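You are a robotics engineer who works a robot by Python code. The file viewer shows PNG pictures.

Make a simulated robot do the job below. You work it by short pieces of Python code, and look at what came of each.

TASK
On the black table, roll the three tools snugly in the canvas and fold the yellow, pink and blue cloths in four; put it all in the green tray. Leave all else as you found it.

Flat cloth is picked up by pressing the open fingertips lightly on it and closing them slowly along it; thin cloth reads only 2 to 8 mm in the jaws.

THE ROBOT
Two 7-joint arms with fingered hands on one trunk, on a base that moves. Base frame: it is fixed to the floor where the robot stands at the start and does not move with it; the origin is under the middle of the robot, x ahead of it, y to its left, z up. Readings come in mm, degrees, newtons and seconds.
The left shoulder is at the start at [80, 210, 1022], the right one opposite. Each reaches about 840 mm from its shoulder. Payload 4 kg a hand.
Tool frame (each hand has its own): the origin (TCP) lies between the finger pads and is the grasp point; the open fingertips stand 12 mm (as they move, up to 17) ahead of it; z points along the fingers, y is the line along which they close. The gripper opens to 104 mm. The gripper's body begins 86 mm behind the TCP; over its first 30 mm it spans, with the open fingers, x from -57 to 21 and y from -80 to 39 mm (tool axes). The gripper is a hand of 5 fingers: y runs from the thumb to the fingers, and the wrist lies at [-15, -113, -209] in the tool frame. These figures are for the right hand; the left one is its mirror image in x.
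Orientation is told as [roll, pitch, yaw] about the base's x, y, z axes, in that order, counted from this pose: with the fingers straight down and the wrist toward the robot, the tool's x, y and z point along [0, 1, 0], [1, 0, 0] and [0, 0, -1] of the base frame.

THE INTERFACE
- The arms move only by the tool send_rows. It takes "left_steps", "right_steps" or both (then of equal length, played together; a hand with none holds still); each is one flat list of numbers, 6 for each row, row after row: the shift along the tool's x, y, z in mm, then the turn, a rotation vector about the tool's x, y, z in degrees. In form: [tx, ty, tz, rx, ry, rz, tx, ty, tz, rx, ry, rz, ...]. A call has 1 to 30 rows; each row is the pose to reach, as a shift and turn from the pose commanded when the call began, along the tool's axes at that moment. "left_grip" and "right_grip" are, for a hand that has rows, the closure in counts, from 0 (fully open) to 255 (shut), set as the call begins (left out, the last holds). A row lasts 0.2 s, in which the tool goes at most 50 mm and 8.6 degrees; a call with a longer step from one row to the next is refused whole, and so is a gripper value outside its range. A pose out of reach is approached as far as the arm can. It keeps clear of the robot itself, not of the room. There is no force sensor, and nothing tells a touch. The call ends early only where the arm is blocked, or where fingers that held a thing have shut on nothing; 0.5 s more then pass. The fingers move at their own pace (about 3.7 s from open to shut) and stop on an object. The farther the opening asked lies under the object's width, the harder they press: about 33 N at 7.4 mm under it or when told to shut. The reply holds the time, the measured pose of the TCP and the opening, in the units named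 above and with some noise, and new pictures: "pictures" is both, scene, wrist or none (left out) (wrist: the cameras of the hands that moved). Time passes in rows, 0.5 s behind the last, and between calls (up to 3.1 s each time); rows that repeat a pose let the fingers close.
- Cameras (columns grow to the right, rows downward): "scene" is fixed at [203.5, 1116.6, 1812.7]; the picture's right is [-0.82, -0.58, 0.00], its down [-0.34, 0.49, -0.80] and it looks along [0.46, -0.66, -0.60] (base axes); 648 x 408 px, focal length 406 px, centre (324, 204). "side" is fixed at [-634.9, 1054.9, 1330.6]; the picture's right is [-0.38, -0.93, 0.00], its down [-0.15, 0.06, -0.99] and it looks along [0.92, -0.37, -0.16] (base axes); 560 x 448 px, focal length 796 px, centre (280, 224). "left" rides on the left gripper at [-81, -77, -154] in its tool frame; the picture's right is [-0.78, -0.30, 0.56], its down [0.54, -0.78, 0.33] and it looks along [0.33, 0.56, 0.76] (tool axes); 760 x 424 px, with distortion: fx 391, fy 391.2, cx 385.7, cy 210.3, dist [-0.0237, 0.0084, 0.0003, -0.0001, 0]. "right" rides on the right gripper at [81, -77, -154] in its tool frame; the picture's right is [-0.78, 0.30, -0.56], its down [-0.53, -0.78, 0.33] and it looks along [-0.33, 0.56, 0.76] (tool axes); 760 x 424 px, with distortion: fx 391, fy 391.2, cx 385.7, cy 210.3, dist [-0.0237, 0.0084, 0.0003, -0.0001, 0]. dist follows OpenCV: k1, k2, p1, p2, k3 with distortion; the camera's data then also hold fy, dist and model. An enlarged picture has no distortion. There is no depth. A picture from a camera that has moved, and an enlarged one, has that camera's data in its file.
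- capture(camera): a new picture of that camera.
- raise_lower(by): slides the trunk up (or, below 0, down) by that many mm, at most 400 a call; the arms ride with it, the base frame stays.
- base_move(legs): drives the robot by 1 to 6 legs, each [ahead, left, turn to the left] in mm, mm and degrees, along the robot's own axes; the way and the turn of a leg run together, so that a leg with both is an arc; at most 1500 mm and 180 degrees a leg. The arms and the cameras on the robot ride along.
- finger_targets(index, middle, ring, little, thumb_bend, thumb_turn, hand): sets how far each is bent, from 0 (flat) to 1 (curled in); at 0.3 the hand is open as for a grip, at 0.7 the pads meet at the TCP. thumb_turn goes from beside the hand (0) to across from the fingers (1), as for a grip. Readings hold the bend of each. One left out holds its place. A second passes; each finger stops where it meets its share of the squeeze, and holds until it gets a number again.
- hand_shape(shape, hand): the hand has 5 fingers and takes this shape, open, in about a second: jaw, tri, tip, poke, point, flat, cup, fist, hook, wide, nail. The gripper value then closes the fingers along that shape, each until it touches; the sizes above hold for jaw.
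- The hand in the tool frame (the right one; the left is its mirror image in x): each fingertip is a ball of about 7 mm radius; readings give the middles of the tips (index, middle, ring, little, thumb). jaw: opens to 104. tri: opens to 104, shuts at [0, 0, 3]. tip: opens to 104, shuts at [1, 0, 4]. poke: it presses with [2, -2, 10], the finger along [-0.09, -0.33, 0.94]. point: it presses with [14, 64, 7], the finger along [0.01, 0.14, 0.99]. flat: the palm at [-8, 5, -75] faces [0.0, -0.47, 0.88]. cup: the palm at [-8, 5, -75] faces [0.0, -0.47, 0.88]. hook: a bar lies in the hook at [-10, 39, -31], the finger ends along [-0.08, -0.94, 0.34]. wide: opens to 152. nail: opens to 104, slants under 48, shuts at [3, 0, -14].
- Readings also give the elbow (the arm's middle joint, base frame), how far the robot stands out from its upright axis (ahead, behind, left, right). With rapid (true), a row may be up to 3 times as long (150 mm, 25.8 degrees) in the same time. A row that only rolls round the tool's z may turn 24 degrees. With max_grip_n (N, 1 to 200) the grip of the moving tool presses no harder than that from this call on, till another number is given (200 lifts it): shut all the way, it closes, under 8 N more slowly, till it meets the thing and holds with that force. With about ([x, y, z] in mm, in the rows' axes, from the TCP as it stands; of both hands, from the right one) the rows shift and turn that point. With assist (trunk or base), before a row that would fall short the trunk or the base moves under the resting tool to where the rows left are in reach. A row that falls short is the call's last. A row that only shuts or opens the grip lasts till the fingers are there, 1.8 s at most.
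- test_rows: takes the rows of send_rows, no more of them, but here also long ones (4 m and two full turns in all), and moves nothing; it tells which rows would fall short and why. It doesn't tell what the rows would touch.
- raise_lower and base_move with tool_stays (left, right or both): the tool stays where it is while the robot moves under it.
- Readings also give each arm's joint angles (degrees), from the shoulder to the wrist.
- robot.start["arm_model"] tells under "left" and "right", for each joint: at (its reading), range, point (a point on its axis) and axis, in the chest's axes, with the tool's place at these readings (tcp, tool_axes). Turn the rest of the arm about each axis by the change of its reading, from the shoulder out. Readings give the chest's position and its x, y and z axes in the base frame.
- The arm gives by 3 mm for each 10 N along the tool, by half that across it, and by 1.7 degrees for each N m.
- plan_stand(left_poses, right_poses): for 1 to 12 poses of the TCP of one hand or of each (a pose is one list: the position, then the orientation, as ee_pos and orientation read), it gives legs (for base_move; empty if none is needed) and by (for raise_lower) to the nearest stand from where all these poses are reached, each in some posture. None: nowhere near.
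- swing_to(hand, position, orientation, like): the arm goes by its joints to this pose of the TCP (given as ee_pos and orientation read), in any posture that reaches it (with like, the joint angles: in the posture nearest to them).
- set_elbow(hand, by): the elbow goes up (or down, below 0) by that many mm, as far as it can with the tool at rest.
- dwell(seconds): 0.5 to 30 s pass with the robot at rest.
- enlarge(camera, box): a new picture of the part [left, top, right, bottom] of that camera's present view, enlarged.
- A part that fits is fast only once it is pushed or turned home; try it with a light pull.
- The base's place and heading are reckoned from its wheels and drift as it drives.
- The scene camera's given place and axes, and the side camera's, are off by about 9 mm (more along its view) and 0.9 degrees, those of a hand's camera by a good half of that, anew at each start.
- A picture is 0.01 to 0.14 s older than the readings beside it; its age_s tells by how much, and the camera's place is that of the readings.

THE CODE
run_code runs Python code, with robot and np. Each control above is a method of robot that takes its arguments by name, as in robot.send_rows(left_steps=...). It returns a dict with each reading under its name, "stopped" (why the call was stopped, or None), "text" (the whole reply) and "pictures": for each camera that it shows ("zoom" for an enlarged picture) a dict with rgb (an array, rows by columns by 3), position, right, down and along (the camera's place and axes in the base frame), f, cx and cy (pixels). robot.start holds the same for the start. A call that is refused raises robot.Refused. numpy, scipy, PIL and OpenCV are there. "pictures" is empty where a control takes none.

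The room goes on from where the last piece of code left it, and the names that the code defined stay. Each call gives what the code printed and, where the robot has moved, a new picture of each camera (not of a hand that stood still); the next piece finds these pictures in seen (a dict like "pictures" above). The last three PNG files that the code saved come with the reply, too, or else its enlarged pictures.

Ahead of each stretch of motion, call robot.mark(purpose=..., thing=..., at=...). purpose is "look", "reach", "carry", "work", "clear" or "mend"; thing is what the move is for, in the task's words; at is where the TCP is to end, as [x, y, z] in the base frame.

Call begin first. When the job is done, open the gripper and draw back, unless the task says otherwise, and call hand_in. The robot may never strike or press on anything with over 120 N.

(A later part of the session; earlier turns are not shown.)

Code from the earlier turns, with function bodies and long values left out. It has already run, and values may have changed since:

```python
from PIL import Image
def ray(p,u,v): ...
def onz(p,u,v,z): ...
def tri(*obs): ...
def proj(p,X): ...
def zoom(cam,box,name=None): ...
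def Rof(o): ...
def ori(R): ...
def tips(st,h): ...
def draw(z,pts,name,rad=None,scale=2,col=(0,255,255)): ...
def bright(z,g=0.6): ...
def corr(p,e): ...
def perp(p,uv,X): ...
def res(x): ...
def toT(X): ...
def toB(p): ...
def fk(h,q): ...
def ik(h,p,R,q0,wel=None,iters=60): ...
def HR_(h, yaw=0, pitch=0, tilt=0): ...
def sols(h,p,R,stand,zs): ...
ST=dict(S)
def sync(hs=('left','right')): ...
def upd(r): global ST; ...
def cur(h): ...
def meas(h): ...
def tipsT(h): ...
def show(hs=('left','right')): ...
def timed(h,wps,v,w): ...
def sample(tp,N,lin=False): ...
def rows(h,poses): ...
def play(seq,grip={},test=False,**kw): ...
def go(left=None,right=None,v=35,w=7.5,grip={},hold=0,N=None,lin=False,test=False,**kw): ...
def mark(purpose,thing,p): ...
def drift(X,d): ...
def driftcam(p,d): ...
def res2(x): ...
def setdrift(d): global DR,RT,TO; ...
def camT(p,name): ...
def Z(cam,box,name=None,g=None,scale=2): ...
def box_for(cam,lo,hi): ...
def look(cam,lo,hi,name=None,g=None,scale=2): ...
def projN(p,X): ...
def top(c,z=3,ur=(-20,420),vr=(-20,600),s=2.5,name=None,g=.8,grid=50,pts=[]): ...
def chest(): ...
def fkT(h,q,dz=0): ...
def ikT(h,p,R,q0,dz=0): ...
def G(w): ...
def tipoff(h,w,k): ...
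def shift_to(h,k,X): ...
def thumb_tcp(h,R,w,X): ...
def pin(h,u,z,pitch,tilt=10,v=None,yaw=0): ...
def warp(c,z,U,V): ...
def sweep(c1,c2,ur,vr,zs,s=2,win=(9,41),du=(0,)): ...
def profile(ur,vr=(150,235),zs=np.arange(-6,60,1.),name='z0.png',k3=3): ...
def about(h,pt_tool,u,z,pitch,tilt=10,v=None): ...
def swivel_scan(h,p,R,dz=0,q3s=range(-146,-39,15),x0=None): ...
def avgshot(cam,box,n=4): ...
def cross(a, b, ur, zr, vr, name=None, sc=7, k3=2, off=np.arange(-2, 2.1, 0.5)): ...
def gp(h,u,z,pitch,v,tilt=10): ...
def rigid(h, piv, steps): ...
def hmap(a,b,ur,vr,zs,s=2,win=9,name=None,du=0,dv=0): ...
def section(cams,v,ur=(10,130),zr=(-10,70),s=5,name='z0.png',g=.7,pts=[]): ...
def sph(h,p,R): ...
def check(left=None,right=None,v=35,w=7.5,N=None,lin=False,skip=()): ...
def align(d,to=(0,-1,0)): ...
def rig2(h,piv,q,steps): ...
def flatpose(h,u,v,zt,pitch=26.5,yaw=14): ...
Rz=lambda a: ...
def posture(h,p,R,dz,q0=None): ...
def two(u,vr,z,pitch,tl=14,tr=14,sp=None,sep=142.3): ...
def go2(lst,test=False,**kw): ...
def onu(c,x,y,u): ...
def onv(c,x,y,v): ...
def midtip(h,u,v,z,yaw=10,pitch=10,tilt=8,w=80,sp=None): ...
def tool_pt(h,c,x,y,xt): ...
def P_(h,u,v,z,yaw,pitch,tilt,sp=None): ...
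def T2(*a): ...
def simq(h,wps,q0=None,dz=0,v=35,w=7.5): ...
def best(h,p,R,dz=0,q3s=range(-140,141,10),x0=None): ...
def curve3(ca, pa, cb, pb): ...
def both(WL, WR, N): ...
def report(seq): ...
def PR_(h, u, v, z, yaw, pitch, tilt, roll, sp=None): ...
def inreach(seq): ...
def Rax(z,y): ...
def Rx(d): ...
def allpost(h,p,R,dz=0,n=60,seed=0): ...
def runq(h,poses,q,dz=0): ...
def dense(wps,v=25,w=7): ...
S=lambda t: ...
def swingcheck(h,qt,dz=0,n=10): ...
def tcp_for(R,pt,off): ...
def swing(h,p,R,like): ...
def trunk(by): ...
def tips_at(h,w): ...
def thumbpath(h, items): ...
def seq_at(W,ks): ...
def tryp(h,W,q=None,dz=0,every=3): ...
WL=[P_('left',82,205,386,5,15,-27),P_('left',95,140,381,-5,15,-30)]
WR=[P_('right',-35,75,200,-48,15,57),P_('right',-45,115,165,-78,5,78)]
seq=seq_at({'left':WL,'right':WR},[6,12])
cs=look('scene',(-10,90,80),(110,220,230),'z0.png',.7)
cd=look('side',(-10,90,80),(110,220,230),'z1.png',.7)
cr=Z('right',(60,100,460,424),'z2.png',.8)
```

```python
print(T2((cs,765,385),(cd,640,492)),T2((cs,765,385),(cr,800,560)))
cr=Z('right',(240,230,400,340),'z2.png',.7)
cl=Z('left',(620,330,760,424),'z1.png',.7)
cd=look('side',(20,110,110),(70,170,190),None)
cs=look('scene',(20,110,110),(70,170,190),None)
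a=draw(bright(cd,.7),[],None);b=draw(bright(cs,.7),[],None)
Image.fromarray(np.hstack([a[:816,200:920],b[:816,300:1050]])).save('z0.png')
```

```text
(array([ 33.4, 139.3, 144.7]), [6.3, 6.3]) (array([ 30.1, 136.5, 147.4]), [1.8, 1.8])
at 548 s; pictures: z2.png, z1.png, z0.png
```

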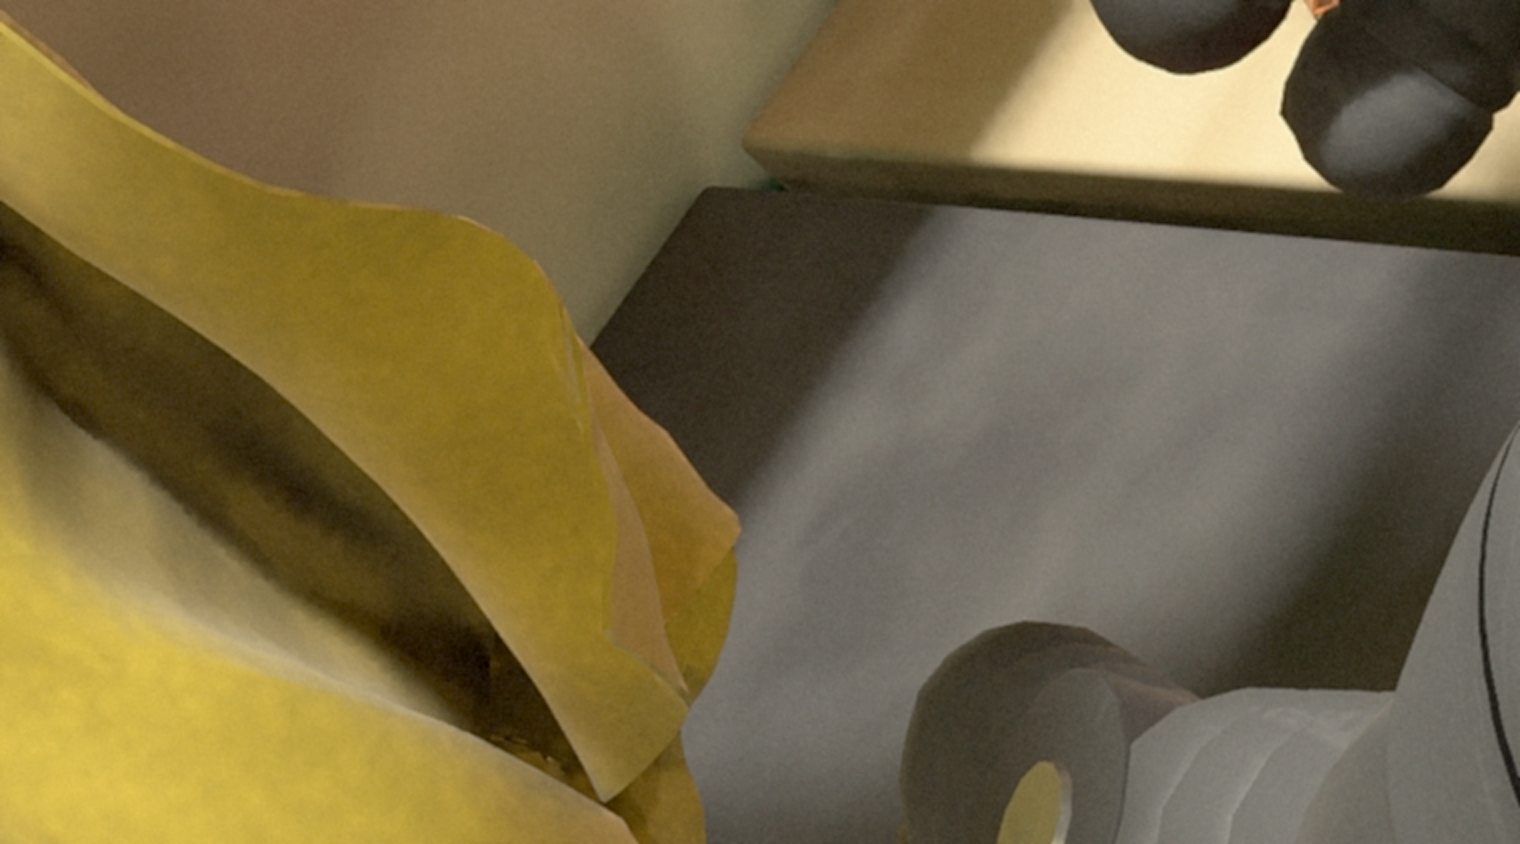

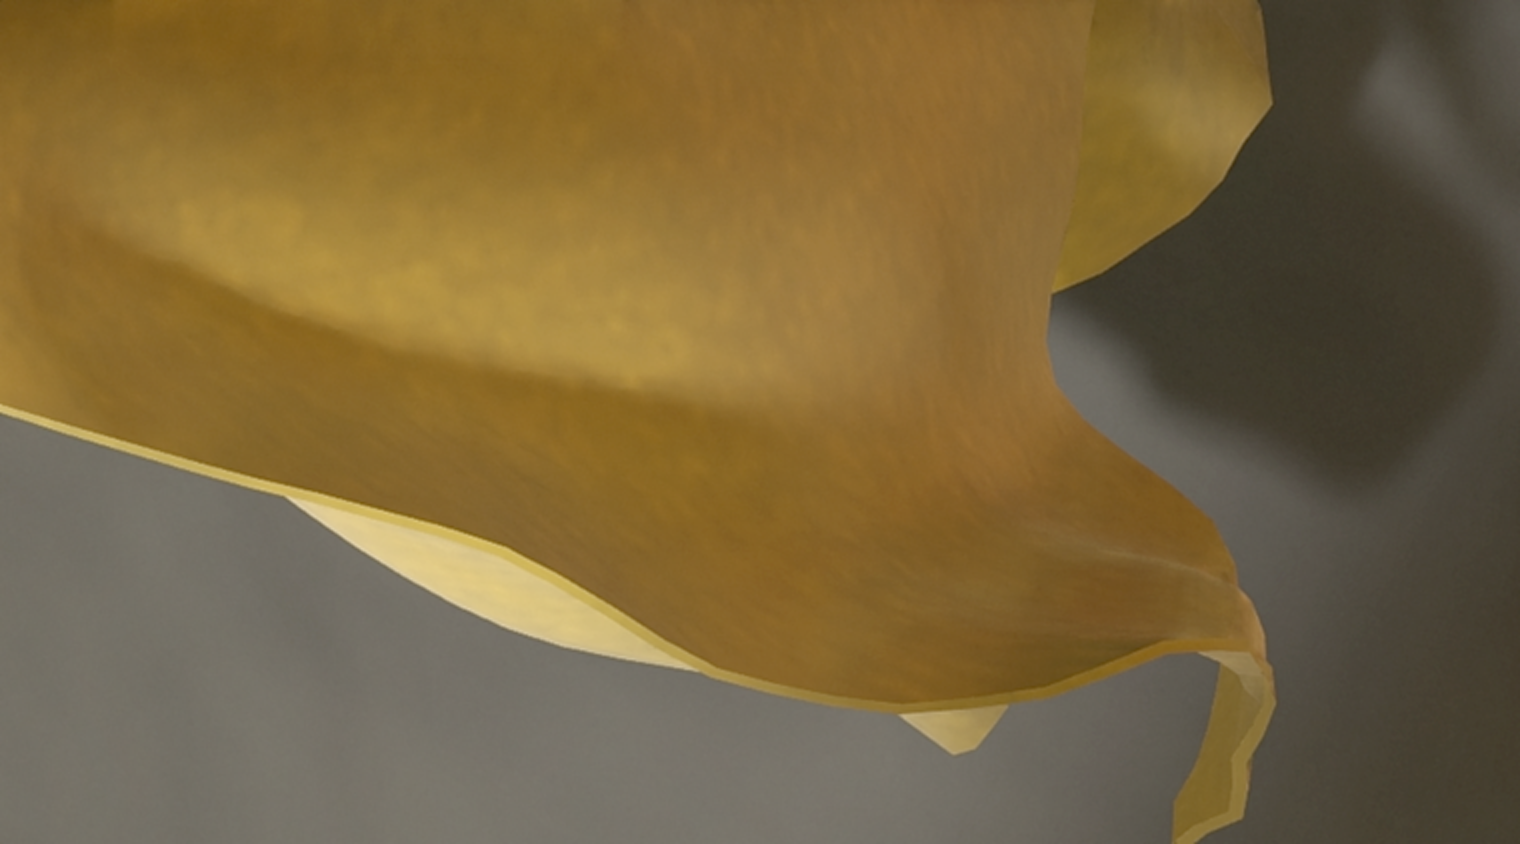

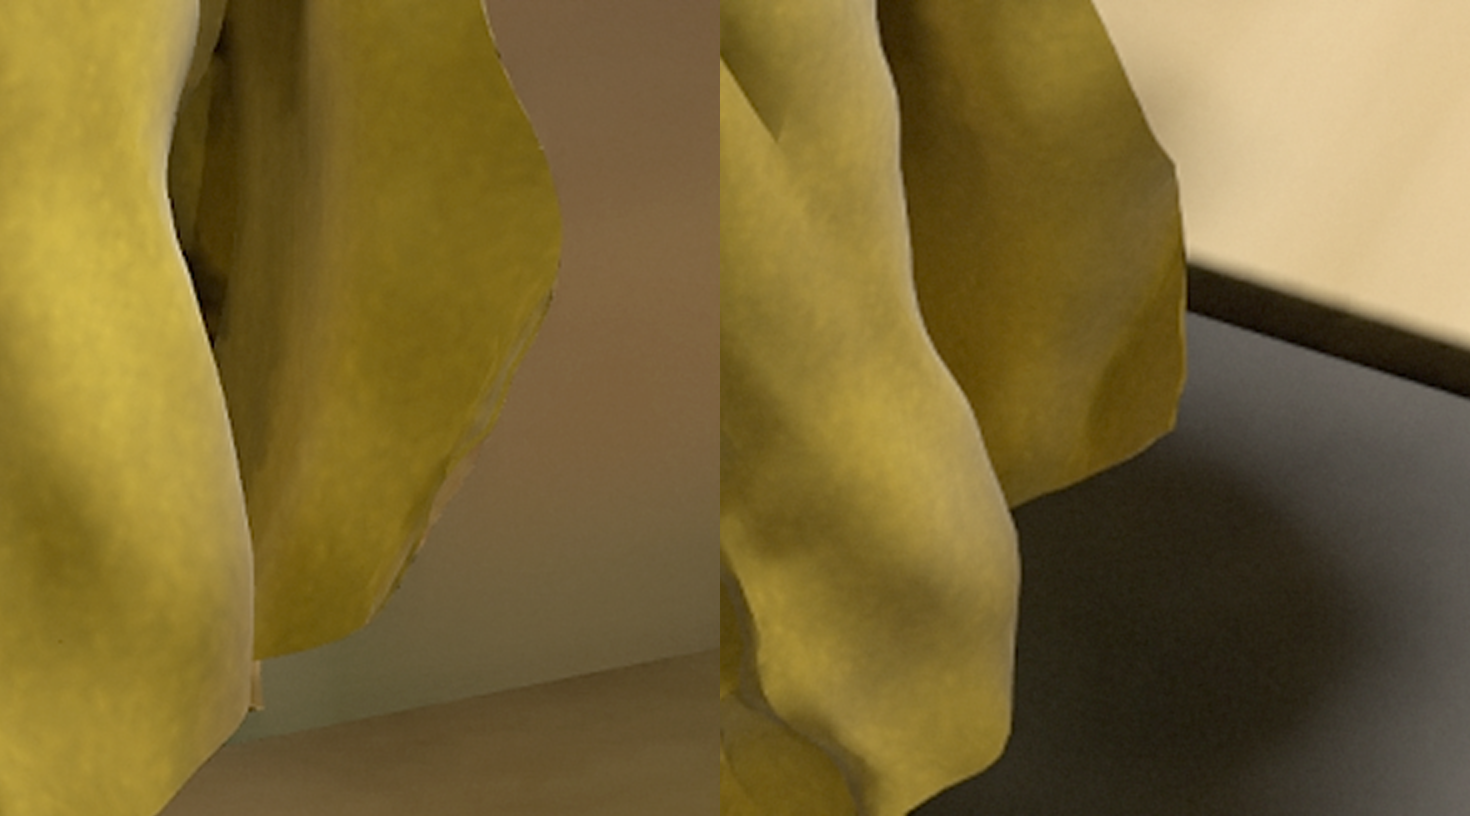

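```python
print('corner',T2((cr,607,637),(cl,1180,842)),T2((cr,607,637),(cs,752,432)),T2((cr,607,637),(cd,640,490)))
er=[(130,120),(260,185),(440,212),(530,262),(575,340),(605,480),(612,560),(607,637)]
el=[(0,408),(290,495),(510,548),(710,672),(890,710),(1040,695),(1160,648),(1250,645),(1272,700),(1245,765),(1240,815),(1180,842)]
for x in curve3(cr,er,cl,el): print('e',x)
ed=[(685,0),(700,60),(745,150),(762,230),(750,295),(705,390),(660,470),(640,490)]
for x in curve3(cr,er,cd,ed): print('ed',x)
br=[(650,665),(690,705),(650,760),(605,800)]
bd=[(640,490),(610,555),(570,622),(520,642),(455,660)]
for x in curve3(cr,br,cd,bd): print('b',x)
print(tipsT('right')[[0,1,4]])
```

```text
corner (array([ 34.8, 138.6, 148.9]), [1.2, 1.2]) (array([ 31.6, 138.4, 149.5]), [0.4, 0.4]) (array([ 34.9, 137.2, 146.9]), [1.1, 1.1])
e [40.8, 128.0, 204.1, 0.1]
e [39.8, 126.0, 193.3, 0.1]
e [42.3, 118.1, 179.2, 0.0]
e [39.8, 117.8, 171.7, 0.8]
e [40.4, 120.8, 164.4, 1.4]
e [41.8, 127.1, 153.5, 0.5]
e [46.1, 130.8, 146.2, 0.0]
e [47.2, 135.9, 141.9, 0.0]
ed [38.0, 128.4, 201.5, 3.2]
ed [39.1, 126.0, 193.4, 0.0]
ed [40.9, 118.3, 179.7, 0.0]
ed [39.8, 117.1, 171.2, 0.0]
ed [37.3, 120.2, 164.9, 0.0]
ed [33.5, 128.2, 157.1, 0.0]
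ed [29.7, 133.4, 154.4, 0.0]
ed [24.0, 139.1, 153.7, 0.0]
b [36.3, 137.1, 142.6, 0.0]
b [45.0, 136.5, 132.5, 0.0]
b [29.0, 143.9, 141.7, 0.0]
b [16.7, 149.6, 149.9, 0.0]
[[-33.7  91.3 175.4]
 [-37.6  89.5 157.5]
 [-47.5 139.5 162.3]]
at 548 s; pictures: none, as the robot has not moved
```

```python
R3=Rax([0.975,-0.08,-0.18],[-0.14,-0.94,-0.3])
Pc=np.array([49,127.5,147.5]);pe=Pc-R3[:,2]*3.5
W=[(pe-R3[:,2]*45,R3),(pe-R3[:,1]*1,R3,14)]
o,mm,me=tryp('right',W);print(mm,me,o[-1],fkT('right',np.array(o[-1][1]))[2][3].round());check(right=W)
mark('mend','yellow cloth',pe)
go(right=W,v=22,grip={'right':G(30)})
show(['right']);print(tipsT('right')[[0,1,4]])
cr=Z('right',(230,170,480,380),'z2.png',.7)
cl=Z('left',(600,300,760,424),'z1.png',.7)
cs=look('scene',(10,100,110),(70,170,190),'z0.png',.7)
```

```text
24 0.0 ([46.0, 129.0, 148.0], [61.0, -39.0, -64.0, 63.0, 50.0, 63.0, 40.0]) [-375.  153.  375.]
rows 8 {}
right t 550.6 pos [ 46.1 129.  148.4] err [ 0.4  0.2 -0. ] rot err [ 0.1 -0.1  0.1] open 32.8 elbow [-363.   94.  337.] q [ 53. -27. -78.  63.  72.  74.  34.]
[[ 47.9 106.  148.4]
 [ 46.2 111.  132.9]
 [ 52.1 150.3 154.9]]
at 552 s; pictures: scene, right, side, z2.png, z1.png, z0.png
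```

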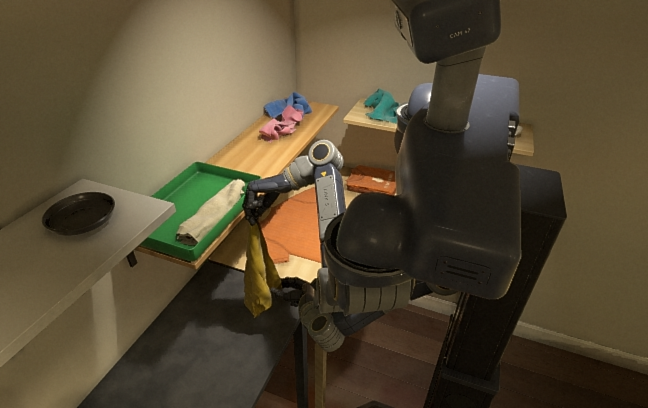

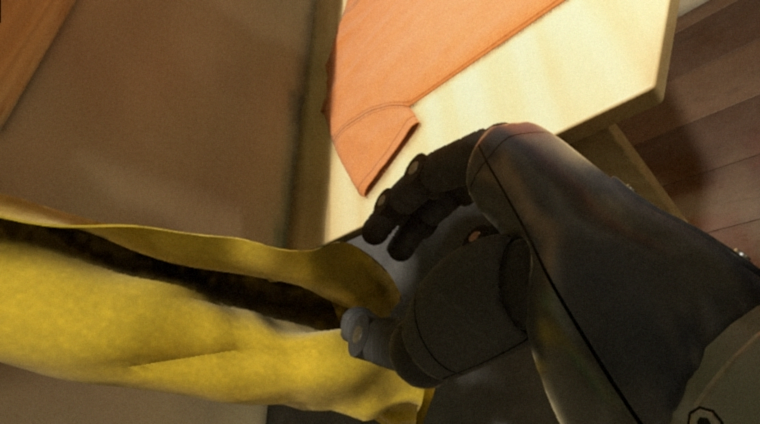

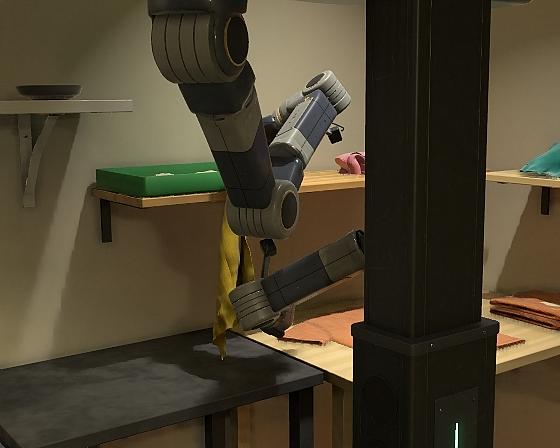

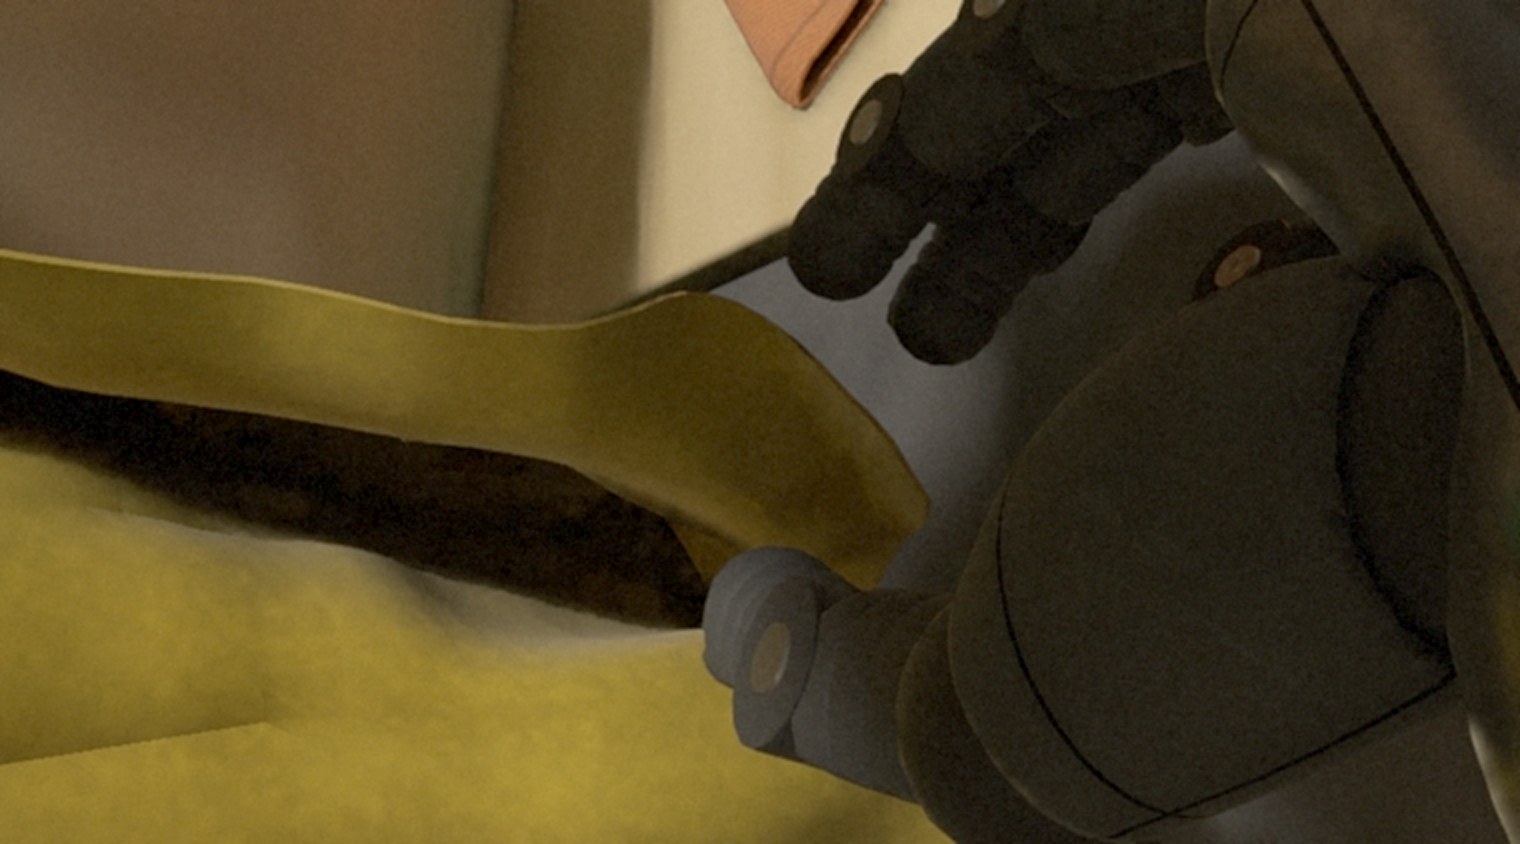

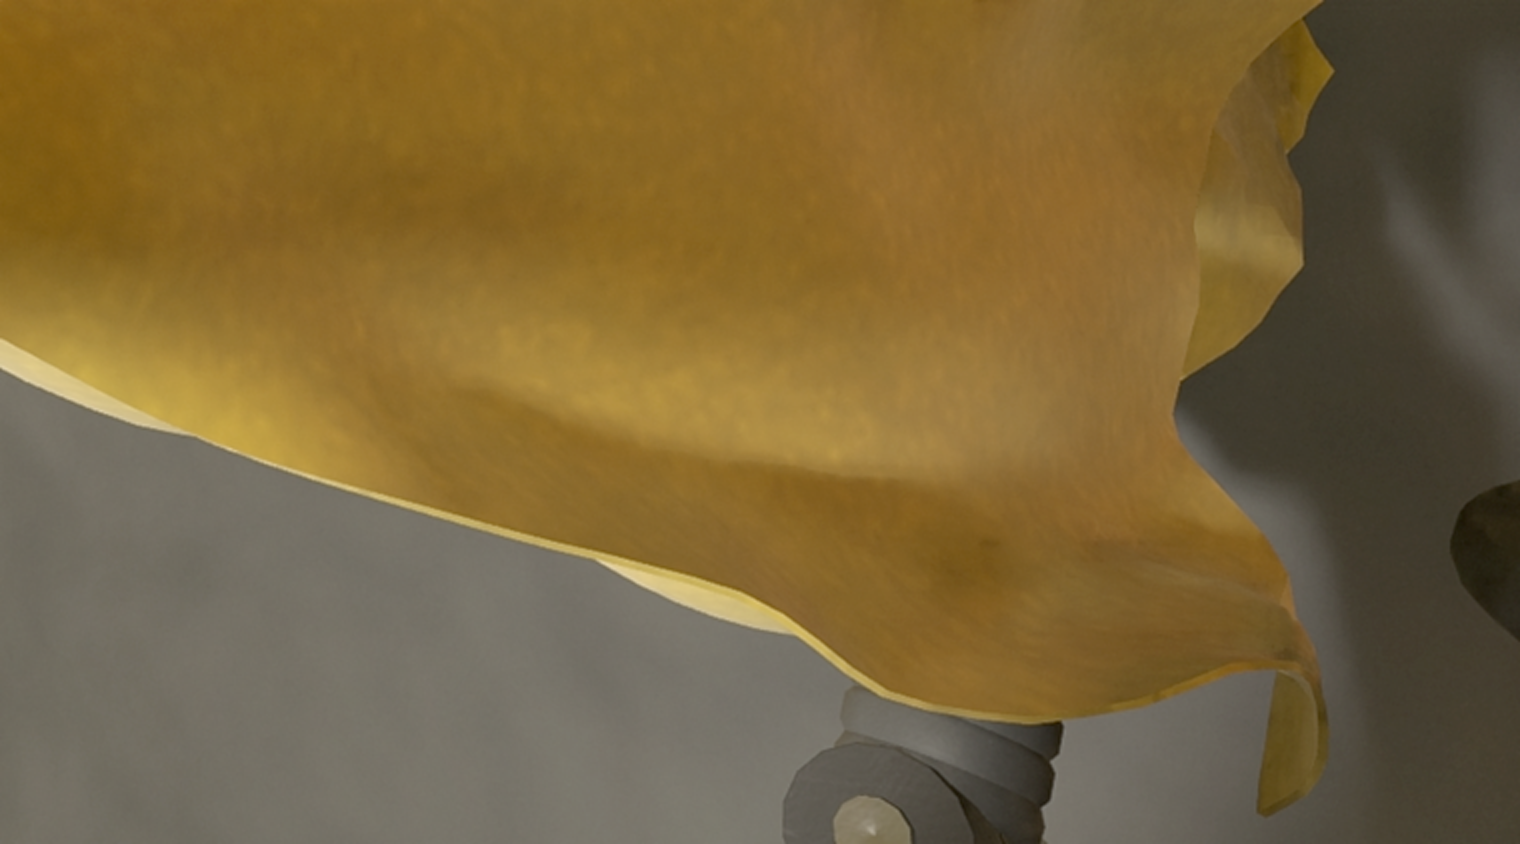

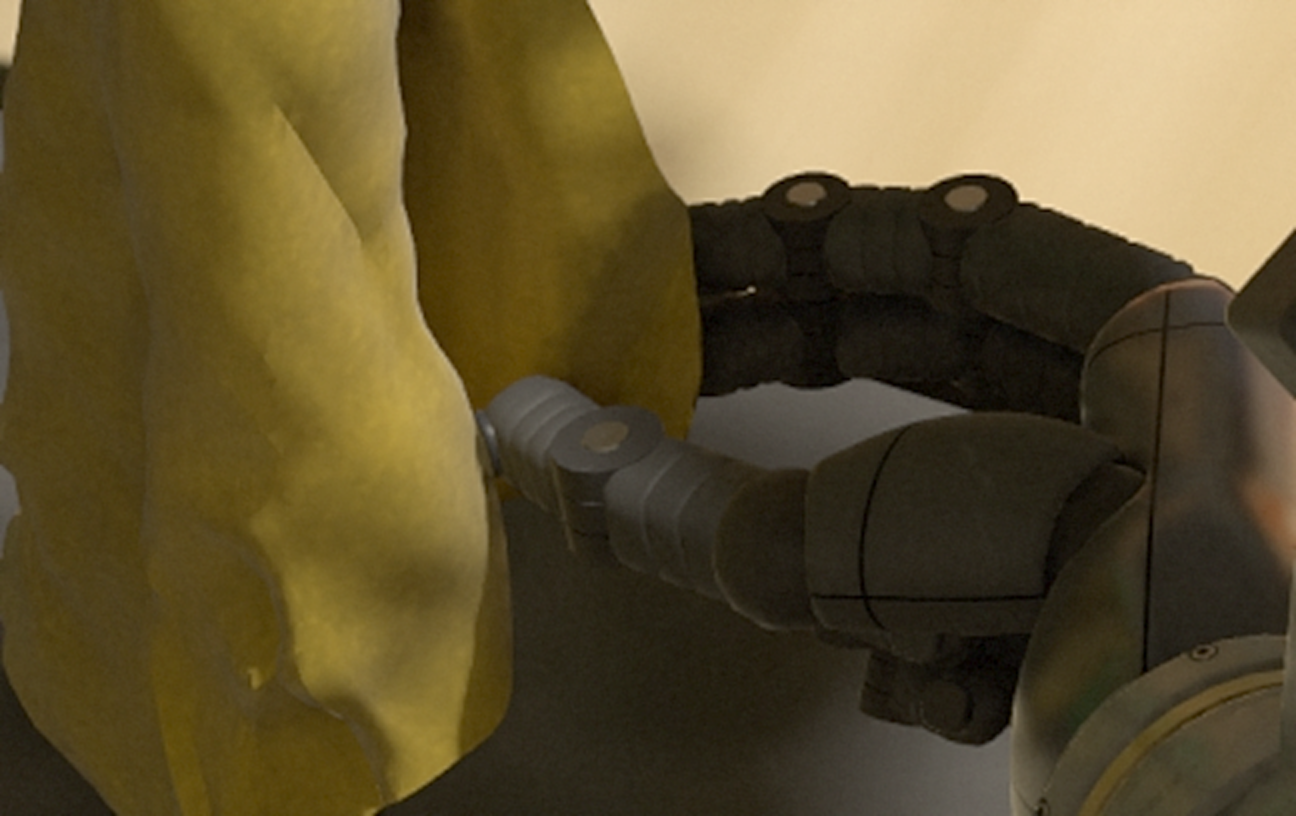

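```python
print(T2((cr,928,503),(cl,1265,815)),T2((cr,928,503),(cl,1322,775)),T2((cr,928,503),(cs,695,420)))
er=[(480,320),(590,322),(685,293),(760,318),(850,398),(900,455),(928,503)]
el=[(600,560),(745,595),(885,695),(1040,720),(1160,698),(1250,665),(1305,668),(1325,720),(1322,775),(1300,800),(1265,815)]
for x in curve3(cr,er,cl,el): print('e',x)
es=[(590,0),(655,170),(690,210),(697,300),(700,390),(688,438)]
for x in curve3(cr,er,cs,es): print('es',x)
print([ (np.round(proj(cr,x)*2)).tolist() for x in (Pc,tipsT('right')[4])])
```

```text
(array([ 37.1, 139.6, 146.1]), [0.7, 0.7]) (array([ 40.9, 137. , 140.9]), [0.5, 0.5]) (array([ 30.6, 140.9, 154.1]), [1.8, 1.8])
e [42.8, 130.5, 200.8, 0.1]
e [42.3, 127.4, 188.7, 0.0]
e [44.9, 119.4, 175.0, 0.0]
e [41.6, 121.1, 167.0, 0.0]
e [39.1, 128.6, 155.8, 0.2]
e [40.3, 133.1, 146.7, 0.2]
e [44.7, 135.9, 137.5, 0.0]
es [41.4, 131.1, 201.5, 0.0]
es [38.8, 129.2, 191.0, 0.0]
es [39.5, 122.3, 179.0, 0.0]
es [39.5, 122.2, 168.7, 0.0]
es [35.3, 130.3, 159.1, 0.0]
es [33.1, 136.1, 153.7, 0.0]
es [32.2, 140.7, 151.3, 0.6]
[[842.0, 427.0], [775.0, 615.0]]
at 552 s; pictures: none, as the robot has not moved
```

```python
p,R=cur('right')
go(right=[(p+R[:,2]*4.5,R,2.5),(p+R[:,2]*4.6+R[:,1]*0.5,R,0.12)],N=7,lin=True,grip={'right':255},max_grip_n=20)
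show(['right']);print(tipsT('right')[[0,1,4]])
cr=Z('right',(260,170,480,350),'z2.png',.55)
cl=Z('left',(600,300,760,424),'z1.png',.7)
cs=look('scene',(10,100,110),(70,170,190),'z0.png',.7)
```

```text
right t 553.4 pos [ 50.3 128.  147.6] err [0.2 0.2 0.1] rot err [ 0.1 -0.1  0. ] open 0.0 elbow [-361.   95.  337.] q [ 55. -27. -78.  63.  72.  73.  34.]
[[ 55.7 120.4 154.9]
 [ 54.3 127.1 138.1]
 [ 56.3 137.6 150.7]]
at 555 s; pictures: scene, right, side, z2.png, z1.png, z0.png
```

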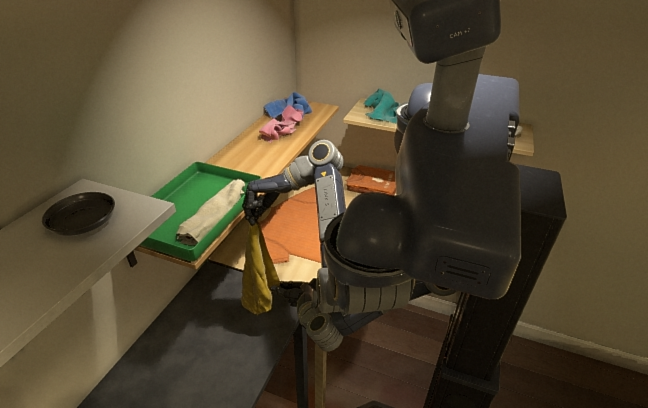

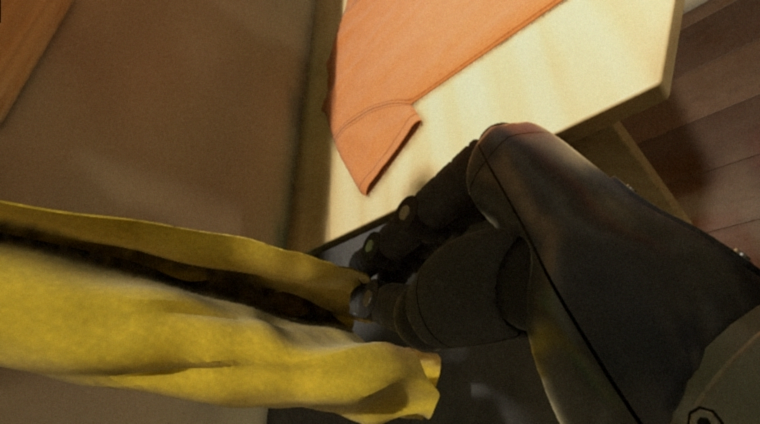

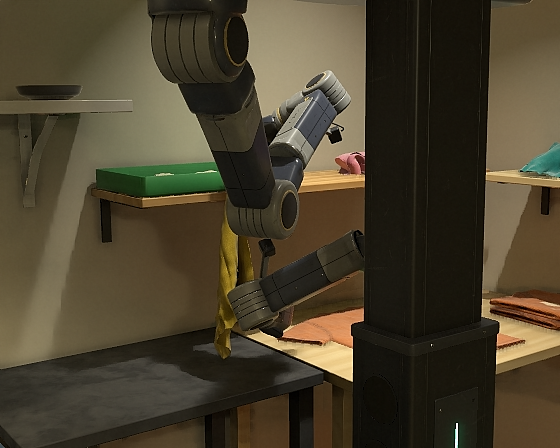

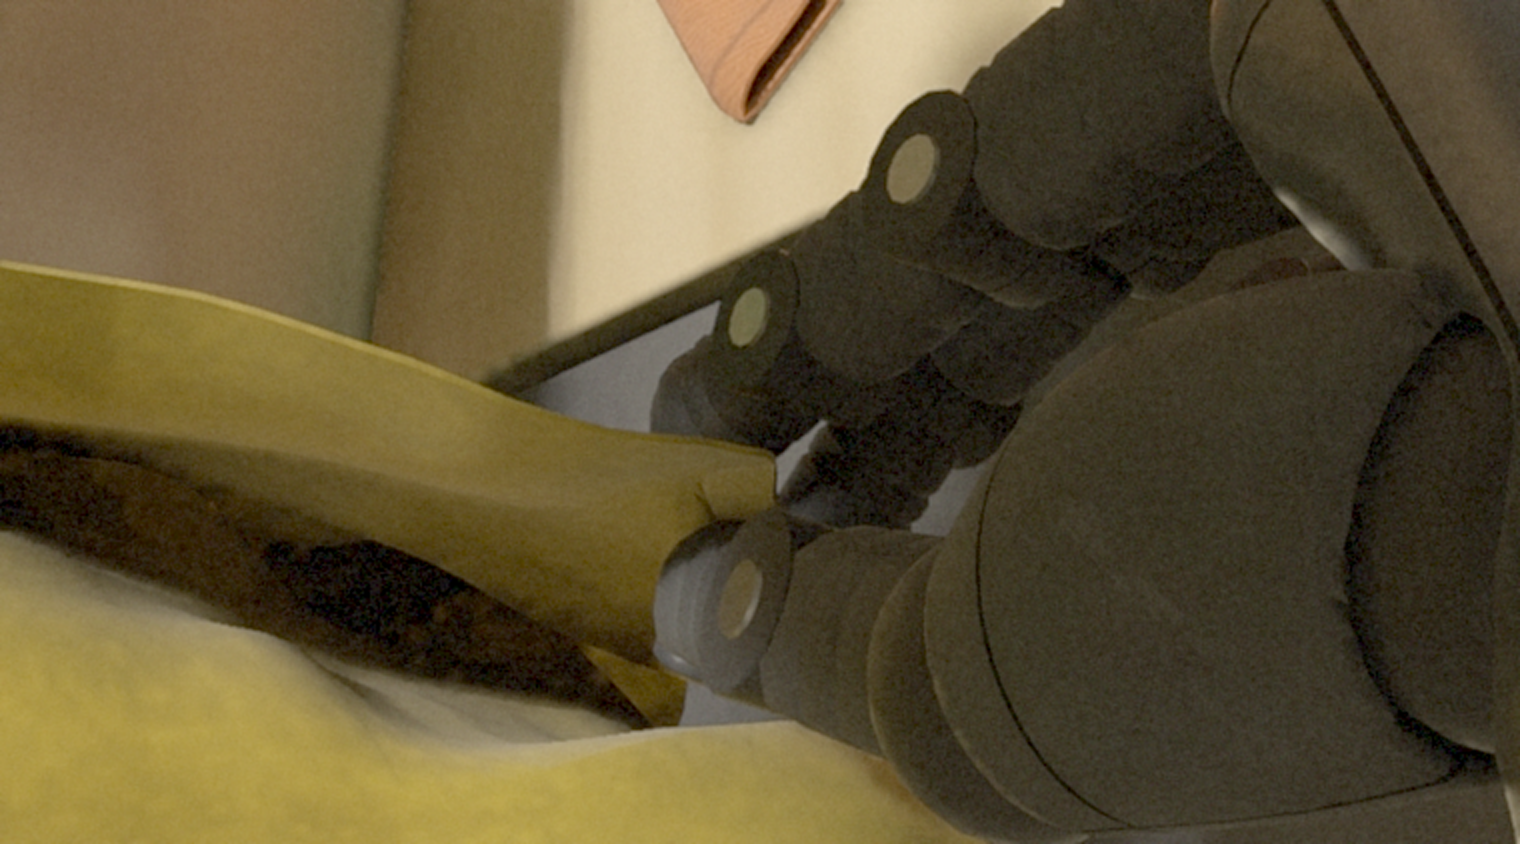

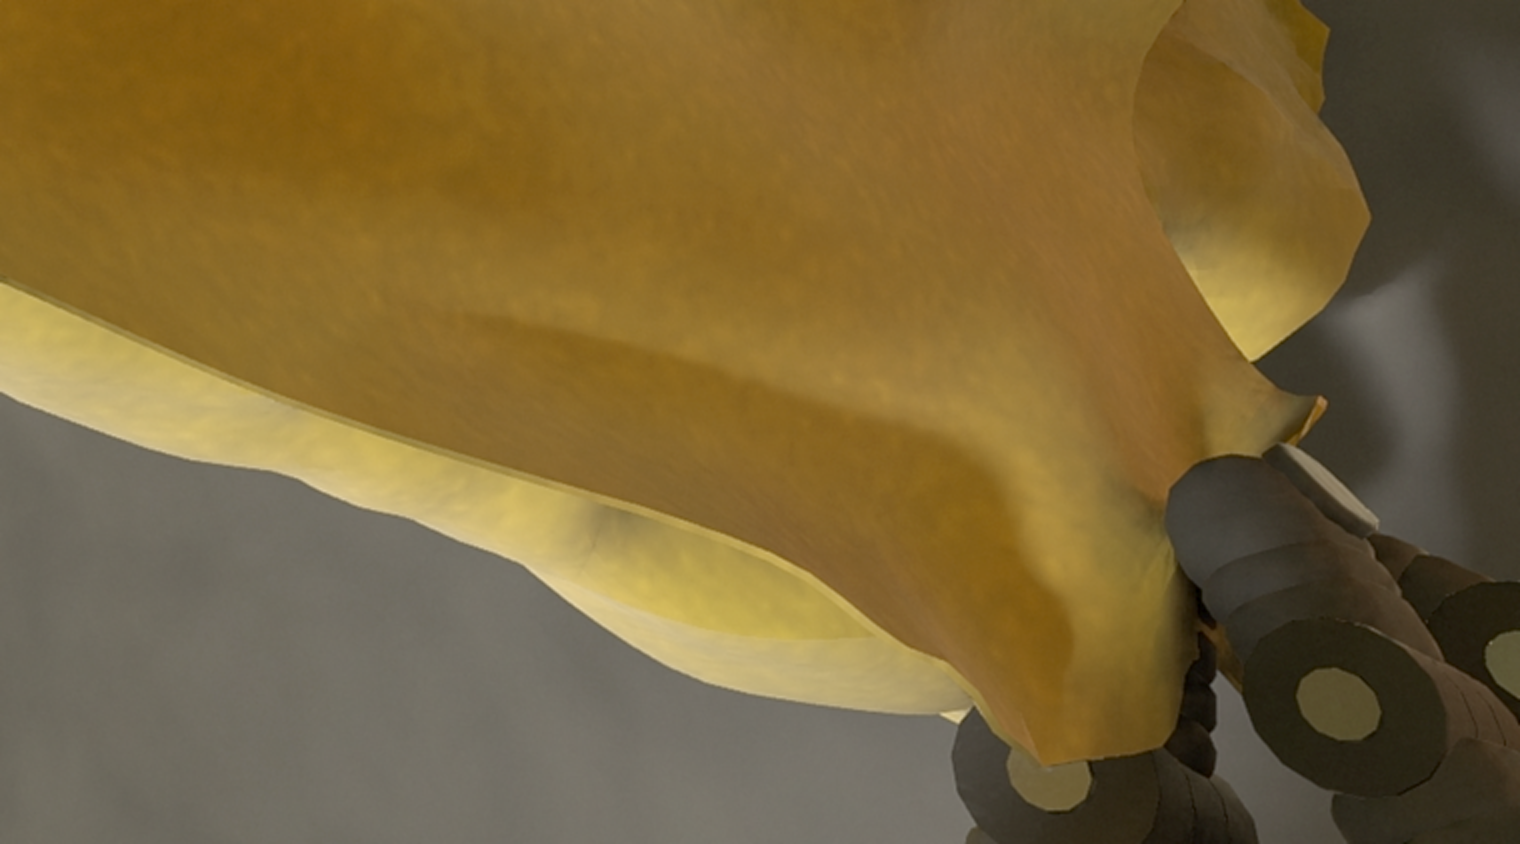

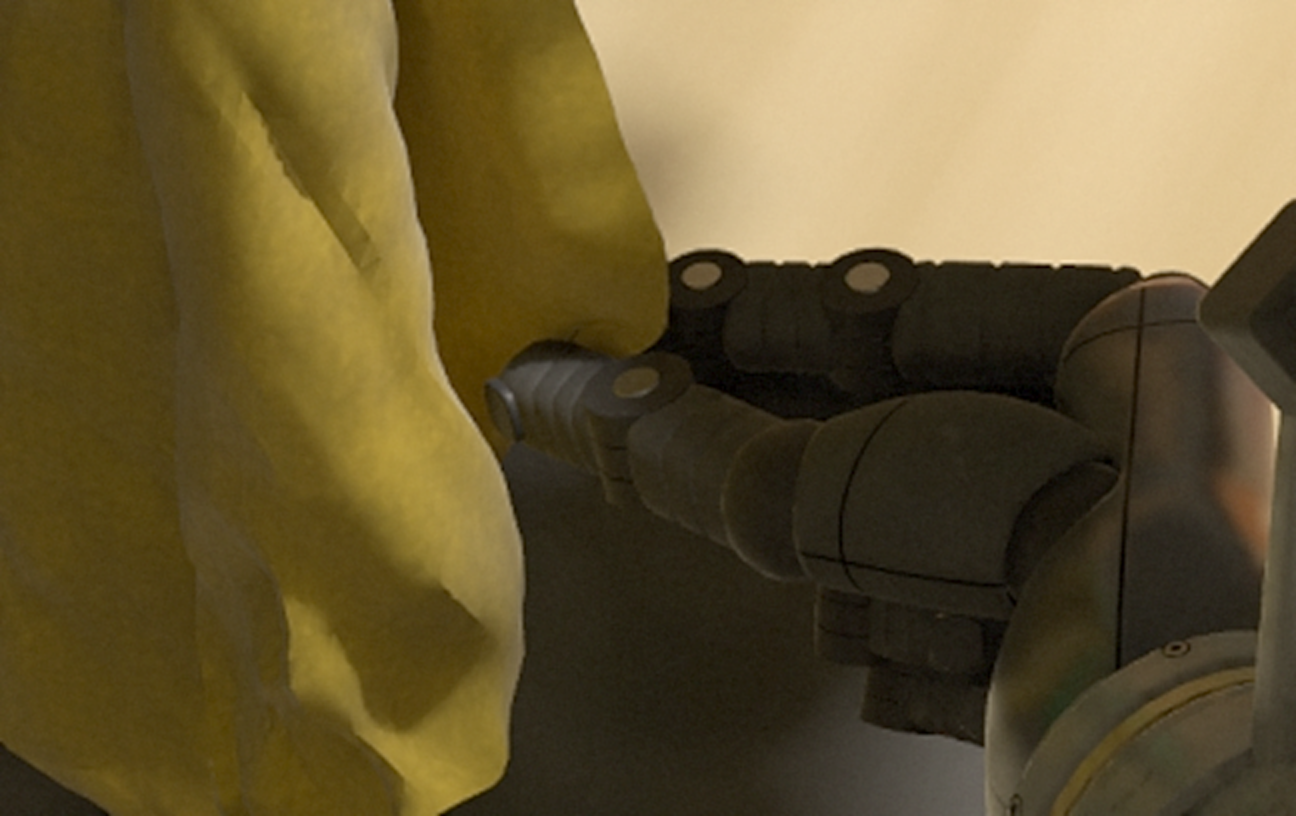

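```python
def arm_seq(h,wps,q,dz=0):
    m=runq(h,dense(wps),np.array(q,float),dz);return m[:4],m[4][-1].round(),m[4]
qL=np.array(ST['left_joint angles'],float);qR=np.array(ST['right_joint angles'],float)
def foldpath(h,v,tilt=12,yaw=0):
    return [P_(h,*x) for x in [(60,v,288,yaw,10,20),(-50,v,288,yaw,10,20),(-55,v,225,yaw,12,tilt+3),(-20,v,165,yaw,12,tilt),(70,v,100,yaw,12,tilt),(145,v,50,yaw,12,tilt),(222,v,26,yaw,12,tilt),(205,v,52,yaw,14,tilt),(160,v,88,yaw,18,tilt),(105,v,98,yaw,24,tilt),(50,v,68,yaw,32,tilt),(12,v,36,yaw,38,tilt),(-8,v,17,yaw,40,tilt),(-48,v,40,yaw,40,tilt)]]
for vr in (160,220,270):
  for yR,yL in ((0,0),(15,0),(20,-10)):
    a=arm_seq('right',[cur('right')]+foldpath('right',vr,yaw=yR),qR);b=arm_seq('left',[cur('left')]+foldpath('left',vr+236,yaw=yL),qL)
    print(vr,yR,yL,'R',a[0],a[1],'L',b[0],b[1])
  for y,t in ((-10,-15),(-20,-20),(-30,-15)):
    c=arm_seq('left',[foldpath('left',vr+236)[-1],P_('left',-55,vr+80,20,y/2,42,t/2),P_('left',-15,vr,-5,y,42,t)],arm_seq('left',[cur('left')]+foldpath('left',vr+236),qL)[1]);print('   sandwich',y,t,c[0],c[1])
```

```text
160 0 0 R (2, np.float64(18.9), 66, 88) [-40. -21. -19.  62.  62.  59. -32.] L (8, np.float64(0.0), 82, 31) [  24.  -30.    8.   66.  127.  -56. -139.]
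160 15 0 R (9, np.float64(0.0), 2, 27) [  45.  -35.  -12.   65.  109.  -58. -144.] L (8, np.float64(0.0), 82, 31) [  24.  -30.    8.   66.  127.  -56. -139.]
160 20 -10 R (10, np.float64(0.0), 21, 20) [  43.  -33.  -11.   66.  104.  -60. -140.] L (6, np.float64(0.0), 152, 11) [ -7. -34.   1.  66.   8.  46.   5.]
   sandwich -10 -15 (2, np.float64(95.4), 56, 28) [  96.  -51.   -3.   52.   90.  -68. -170.]
   sandwich -20 -20 (2, np.float64(122.6), 56, 35) [ 103.  -54.    5.   53.   90.  -72. -170.]
   sandwich -30 -15 (2, np.float64(120.5), 57, 36) [ 105.  -54.    9.   49.   93.  -74. -170.]
220 0 0 R (2, np.float64(37.8), 65, 31) [  56.  -43.  -23.   56.  130.  -55. -168.] L (9, np.float64(0.0), 106, 16) [  21.  -25.   22.   63.  118.  -63. -131.]
220 15 0 R (2, np.float64(33.9), 63, 168) [   6.   24. -145.   57.  129.   89.  -30.] L (9, np.float64(0.0), 106, 16) [  21.  -25.   22.   63.  118.  -63. -131.]
220 20 -10 R (2, np.float64(54.7), 6, 20) [  56.  -38.  -19.   63.   98.  -60. -146.] L (9, np.float64(0.0), 84, 35) [  30.  -28.   13.   65.  127.  -56. -137.]
   sandwich -10 -15 (2, np.float64(74.1), 67, 22) [  99.  -48.   -1.   54.   90.  -71. -170.]
   sandwich -20 -20 (2, np.float64(101.0), 69, 35) [ 105.  -52.    5.   54.   91.  -73. -170.]
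   sandwich -30 -15 (2, np.float64(99.1), 69, 36) [ 105.  -52.    6.   51.   97.  -74. -170.]
270 0 0 R (2, np.float64(42.4), 60, 20) [  84.  -49.   -6.   50.   90.  -73. -170.] L (9, np.float64(0.0), 103, 12) [  20.  -18.   35.   58.  107.  -71. -125.]
270 15 0 R (2, np.float64(18.4), 71, 42) [-16. -15. -39.  57.  46.  46. -30.] L (9, np.float64(0.0), 103, 12) [  20.  -18.   35.   58.  107.  -71. -125.]
270 20 -10 R (2, np.float64(30.4), 76, 167) [  34.   18. -145.   58.  101.   69.  -37.] L (8, np.float64(0.0), 94, 19) [  26.  -23.   24.   62.  119.  -61. -130.]
   sandwich -10 -15 (2, np.float64(57.2), 81, 20) [ 101.  -45.   -1.   54.   90.  -73. -170.]
   sandwich -20 -20 (2, np.float64(83.9), 81, 31) [ 105.  -49.    3.   56.   94.  -73. -170.]
   sandwich -30 -15 (2, np.float64(82.4), 82, 33) [ 105.  -50.    3.   53.  100.  -73. -170.]
at 555 s; pictures: none, as the robot has not moved
```

```python
import time
t_=time.time()
def travel(Q): return int(np.abs(np.diff(np.array(Q),axis=0)).sum())
def fold1(h,v,yaw=0,tilt=12,yaw0=0):
    return [P_(h,*x) for x in [(-50,v,288,yaw0,10,20),(-55,v,225,(yaw0+yaw)/2,12,tilt+3),(-20,v,165,yaw,12,tilt),(70,v,100,yaw,12,tilt),(145,v,50,yaw,12,tilt),(222,v,26,yaw,12,tilt),(205,v,52,yaw,14,tilt),(160,v,88,yaw,18,tilt),(105,v,98,yaw,24,tilt),(50,v,68,yaw,32,tilt),(12,v,36,yaw,38,tilt),(-8,v,17,yaw,40,tilt),(-48,v,40,yaw,40,tilt)]]
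for vr in (130,180):
  qs={}
  qs['right']=arm_seq('right',[cur('right'),P_('right',50,(128+vr)/2-20,240,-45,10,55),P_('right',45,vr,345,0,10,20)],qR)
  qs['left']=arm_seq('left',[cur('left'),P_('left',70,(140+vr+236)/2,400,0,12,0),P_('left',45,vr+236,345,0,10,20)],qL)
  print(vr,[(h,qs[h][0],qs[h][1]) for h in qs])
  for dz in (-80,-160):
    for h,v in (('right',vr),('left',vr+236)):
      for yaw,tilt in ((-10,12),(0,12),(12,12),(24,12),(12,25)):
        st=P_(h,45,v,345+dz,0,10,20)
        W_=fold1(h,v,yaw,tilt)
        if dz==-160: W_=W_[2:]
        m,q,Q=arm_seq(h,[st]+W_,qs[h][1],dz);print(' ',dz,h,(yaw,tilt),m,q,travel(Q))
print(time.time()-t_)
```

```text
130 [('right', (11, np.float64(0.0), 20, 15), array([ 74., -36., -74., 135.,  -6., -78., -13.])), ('left', (7, np.float64(0.0), 212, 13), array([-26.,  -6.,  37., 135.,  27., -84.,   4.]))]
  -80 right (-10, 12) (2, np.float64(32.9), 27, 20) [ 47. -54. -16.  84. -47.  46.  22.] 845
  -80 right (0, 12) (2, np.float64(33.0), 53, 20) [ 14. -45. -16.  87. -16.  34.   9.] 652
  -80 right (12, 12) (2, np.float64(33.1), 53, 21) [-38. -39.  -4.  88.  37.  34. -21.] 767
  -80 right (24, 12) (2, np.float64(33.2), 53, 23) [  21.  -39.   -2.   88.  105.  -53. -122.] 800
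  -80 right (12, 25) (2, np.float64(33.4), 53, 36) [  29.  -38.   -3.   85.  104.  -59. -115.] 811
  -80 left (-10, 12) (2, np.float64(27.9), 47, 29) [-20. -44.  -5.  89.  39.  40. -21.] 1145
  -80 left (0, 12) (2, np.float64(27.7), 46, 25) [  47.  -43.    1.   89.  105.  -60. -125.] 1074
  -80 left (12, 12) (2, np.float64(27.5), 43, 23) [  43.  -36.    6.   88.   95.  -69. -117.] 828
  -80 left (24, 12) (2, np.float64(27.2), 60, 23) [  35.  -29.   11.   85.   90.  -77. -112.] 725
  -80 left (12, 25) (2, np.float64(26.8), 69, 22) [  31.  -29.   13.   82.   96.  -76. -106.] 695
  -160 right (-10, 12) (2, np.float64(3.0), 0, 17) [ 23. -59. -23. 103. -10.  29.  -3.] 621
  -160 right (0, 12) (2, np.float64(13.2), 13, 15) [ -6. -50. -18. 106.  27.  25. -27.] 705
  -160 right (12, 12) (2, np.float64(28.7), 31, 14) [  49.  -57.   -8.  107.   91.  -59. -118.] 741
  -160 right (24, 12) (5, np.float64(0.0), 49, 14) [  49.  -48.   -6.  107.   81.  -72. -109.] 798
  -160 right (12, 25) (2, np.float64(43.7), 89, 16) [  66.  -49.   -7.  104.   76.  -84. -105.] 677
  -160 left (-10, 12) (2, np.float64(5.8), 74, 14) [ 14. -56.  -5. 108. -22.  26.  23.] 540
  -160 left (0, 12) (2, np.float64(0.3), 195, 12) [-18. -54.   3. 108.  13.  24.   1.] 474
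  -160 left (12, 12) (4, np.float64(0.0), 107, 29) [   5.  -48.   12.  107.  117.  -42. -113.] 651
  -160 left (24, 12) (7, np.float64(0.0), 131, 13) [  -1.  -42.   21.  104.  109.  -54. -103.] 590
  -160 left (12, 25) (9, np.float64(0.0), 119, 12) [  2. -41.  21. 101. 112. -57. -98.] 581
180 [('right', (2, np.float64(0.0), 21, 16), array([ 75., -64., -73., 131., -20., -63., -31.])), ('left', (7, np.float64(0.0), 220, 11), array([-18.,  -1.,  45., 132.,  36., -91.,  -8.]))]
  -80 right (-10, 12) (2, np.float64(4.6), 0, 12) [ 43. -54. -25.  80. -30.  43.   5.] 725
  -80 right (0, 12) (2, np.float64(12.2), 0, 14) [ 12. -43. -27.  84.   5.  34. -12.] 777
  -80 right (12, 12) (2, np.float64(2.6), 0, 13) [-16. -37. -16.  86.  20.  30. -16.] 830
  -80 right (24, 12) (2, np.float64(2.7), 0, 19) [  30.  -41.  -12.   88.  102.  -50. -127.] 869
  -80 right (12, 25) (2, np.float64(3.0), 0, 20) [  32.  -41.  -12.   84.  106.  -54. -121.] 864
  -80 left (-10, 12) (2, np.float64(9.1), 87, 17) [-21. -46.   4.  89.  28.  37.  -7.] 720
  -80 left (0, 12) (2, np.float64(6.9), 51, 26) [  23.  -39.   12.   87.  119.  -51. -124.] 768
  -80 left (12, 12) (2, np.float64(6.6), 90, 14) [  12.  -35.   21.   85.  112.  -60. -116.] 682
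  -80 left (24, 12) (2, np.float64(6.4), 124, 9) [   3.  -29.   31.   81.  105.  -70. -111.] 666
  -80 left (12, 25) (2, np.float64(6.0), 121, 9) [   6.  -27.   31.   78.  107.  -73. -105.] 654
  -160 right (-10, 12) (2, np.float64(0.0), 0, 18) [ 37. -64. -28.  98. -27.  34.   1.] 621
  -160 right (0, 12) (2, np.float64(4.8), 1, 14) [ 12. -53. -28. 102.   3.  24. -16.] 587
  -160 right (12, 12) (2, np.float64(19.9), 5, 38) [  32.  -57.  -18.  105.  106.  -38. -130.] 778
  -160 right (24, 12) (2, np.float64(37.8), 48, 11) [  53.  -55.  -13.  107.   78.  -67. -116.] 627
  -160 right (12, 25) (2, np.float64(35.1), 51, 13) [  54.  -54.  -12.  104.   82.  -68. -109.] 650
  -160 left (-10, 12) (2, np.float64(1.2), 158, 15) [ -8. -55.   5. 108.   8.  25.   7.] 472
  -160 left (0, 12) (4, np.float64(0.1), 60, 54) [  17.  -49.   13.  106.  118.  -43. -114.] 702
  -160 left (12, 12) (8, np.float64(0.0), 94, 14) [   8.  -44.   22.  104.  111.  -54. -104.] 582
  -160 left (24, 12) (12, np.float64(0.0), 117, 10) [  2. -36.  32. 100. 105. -67. -98.] 556
  -160 left (12, 25) (13, np.float64(0.0), 111, 13) [  4. -35.  31.  97. 107. -69. -92.] 546
22.335237503051758
at 555 s; pictures: none, as the robot has not moved
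```

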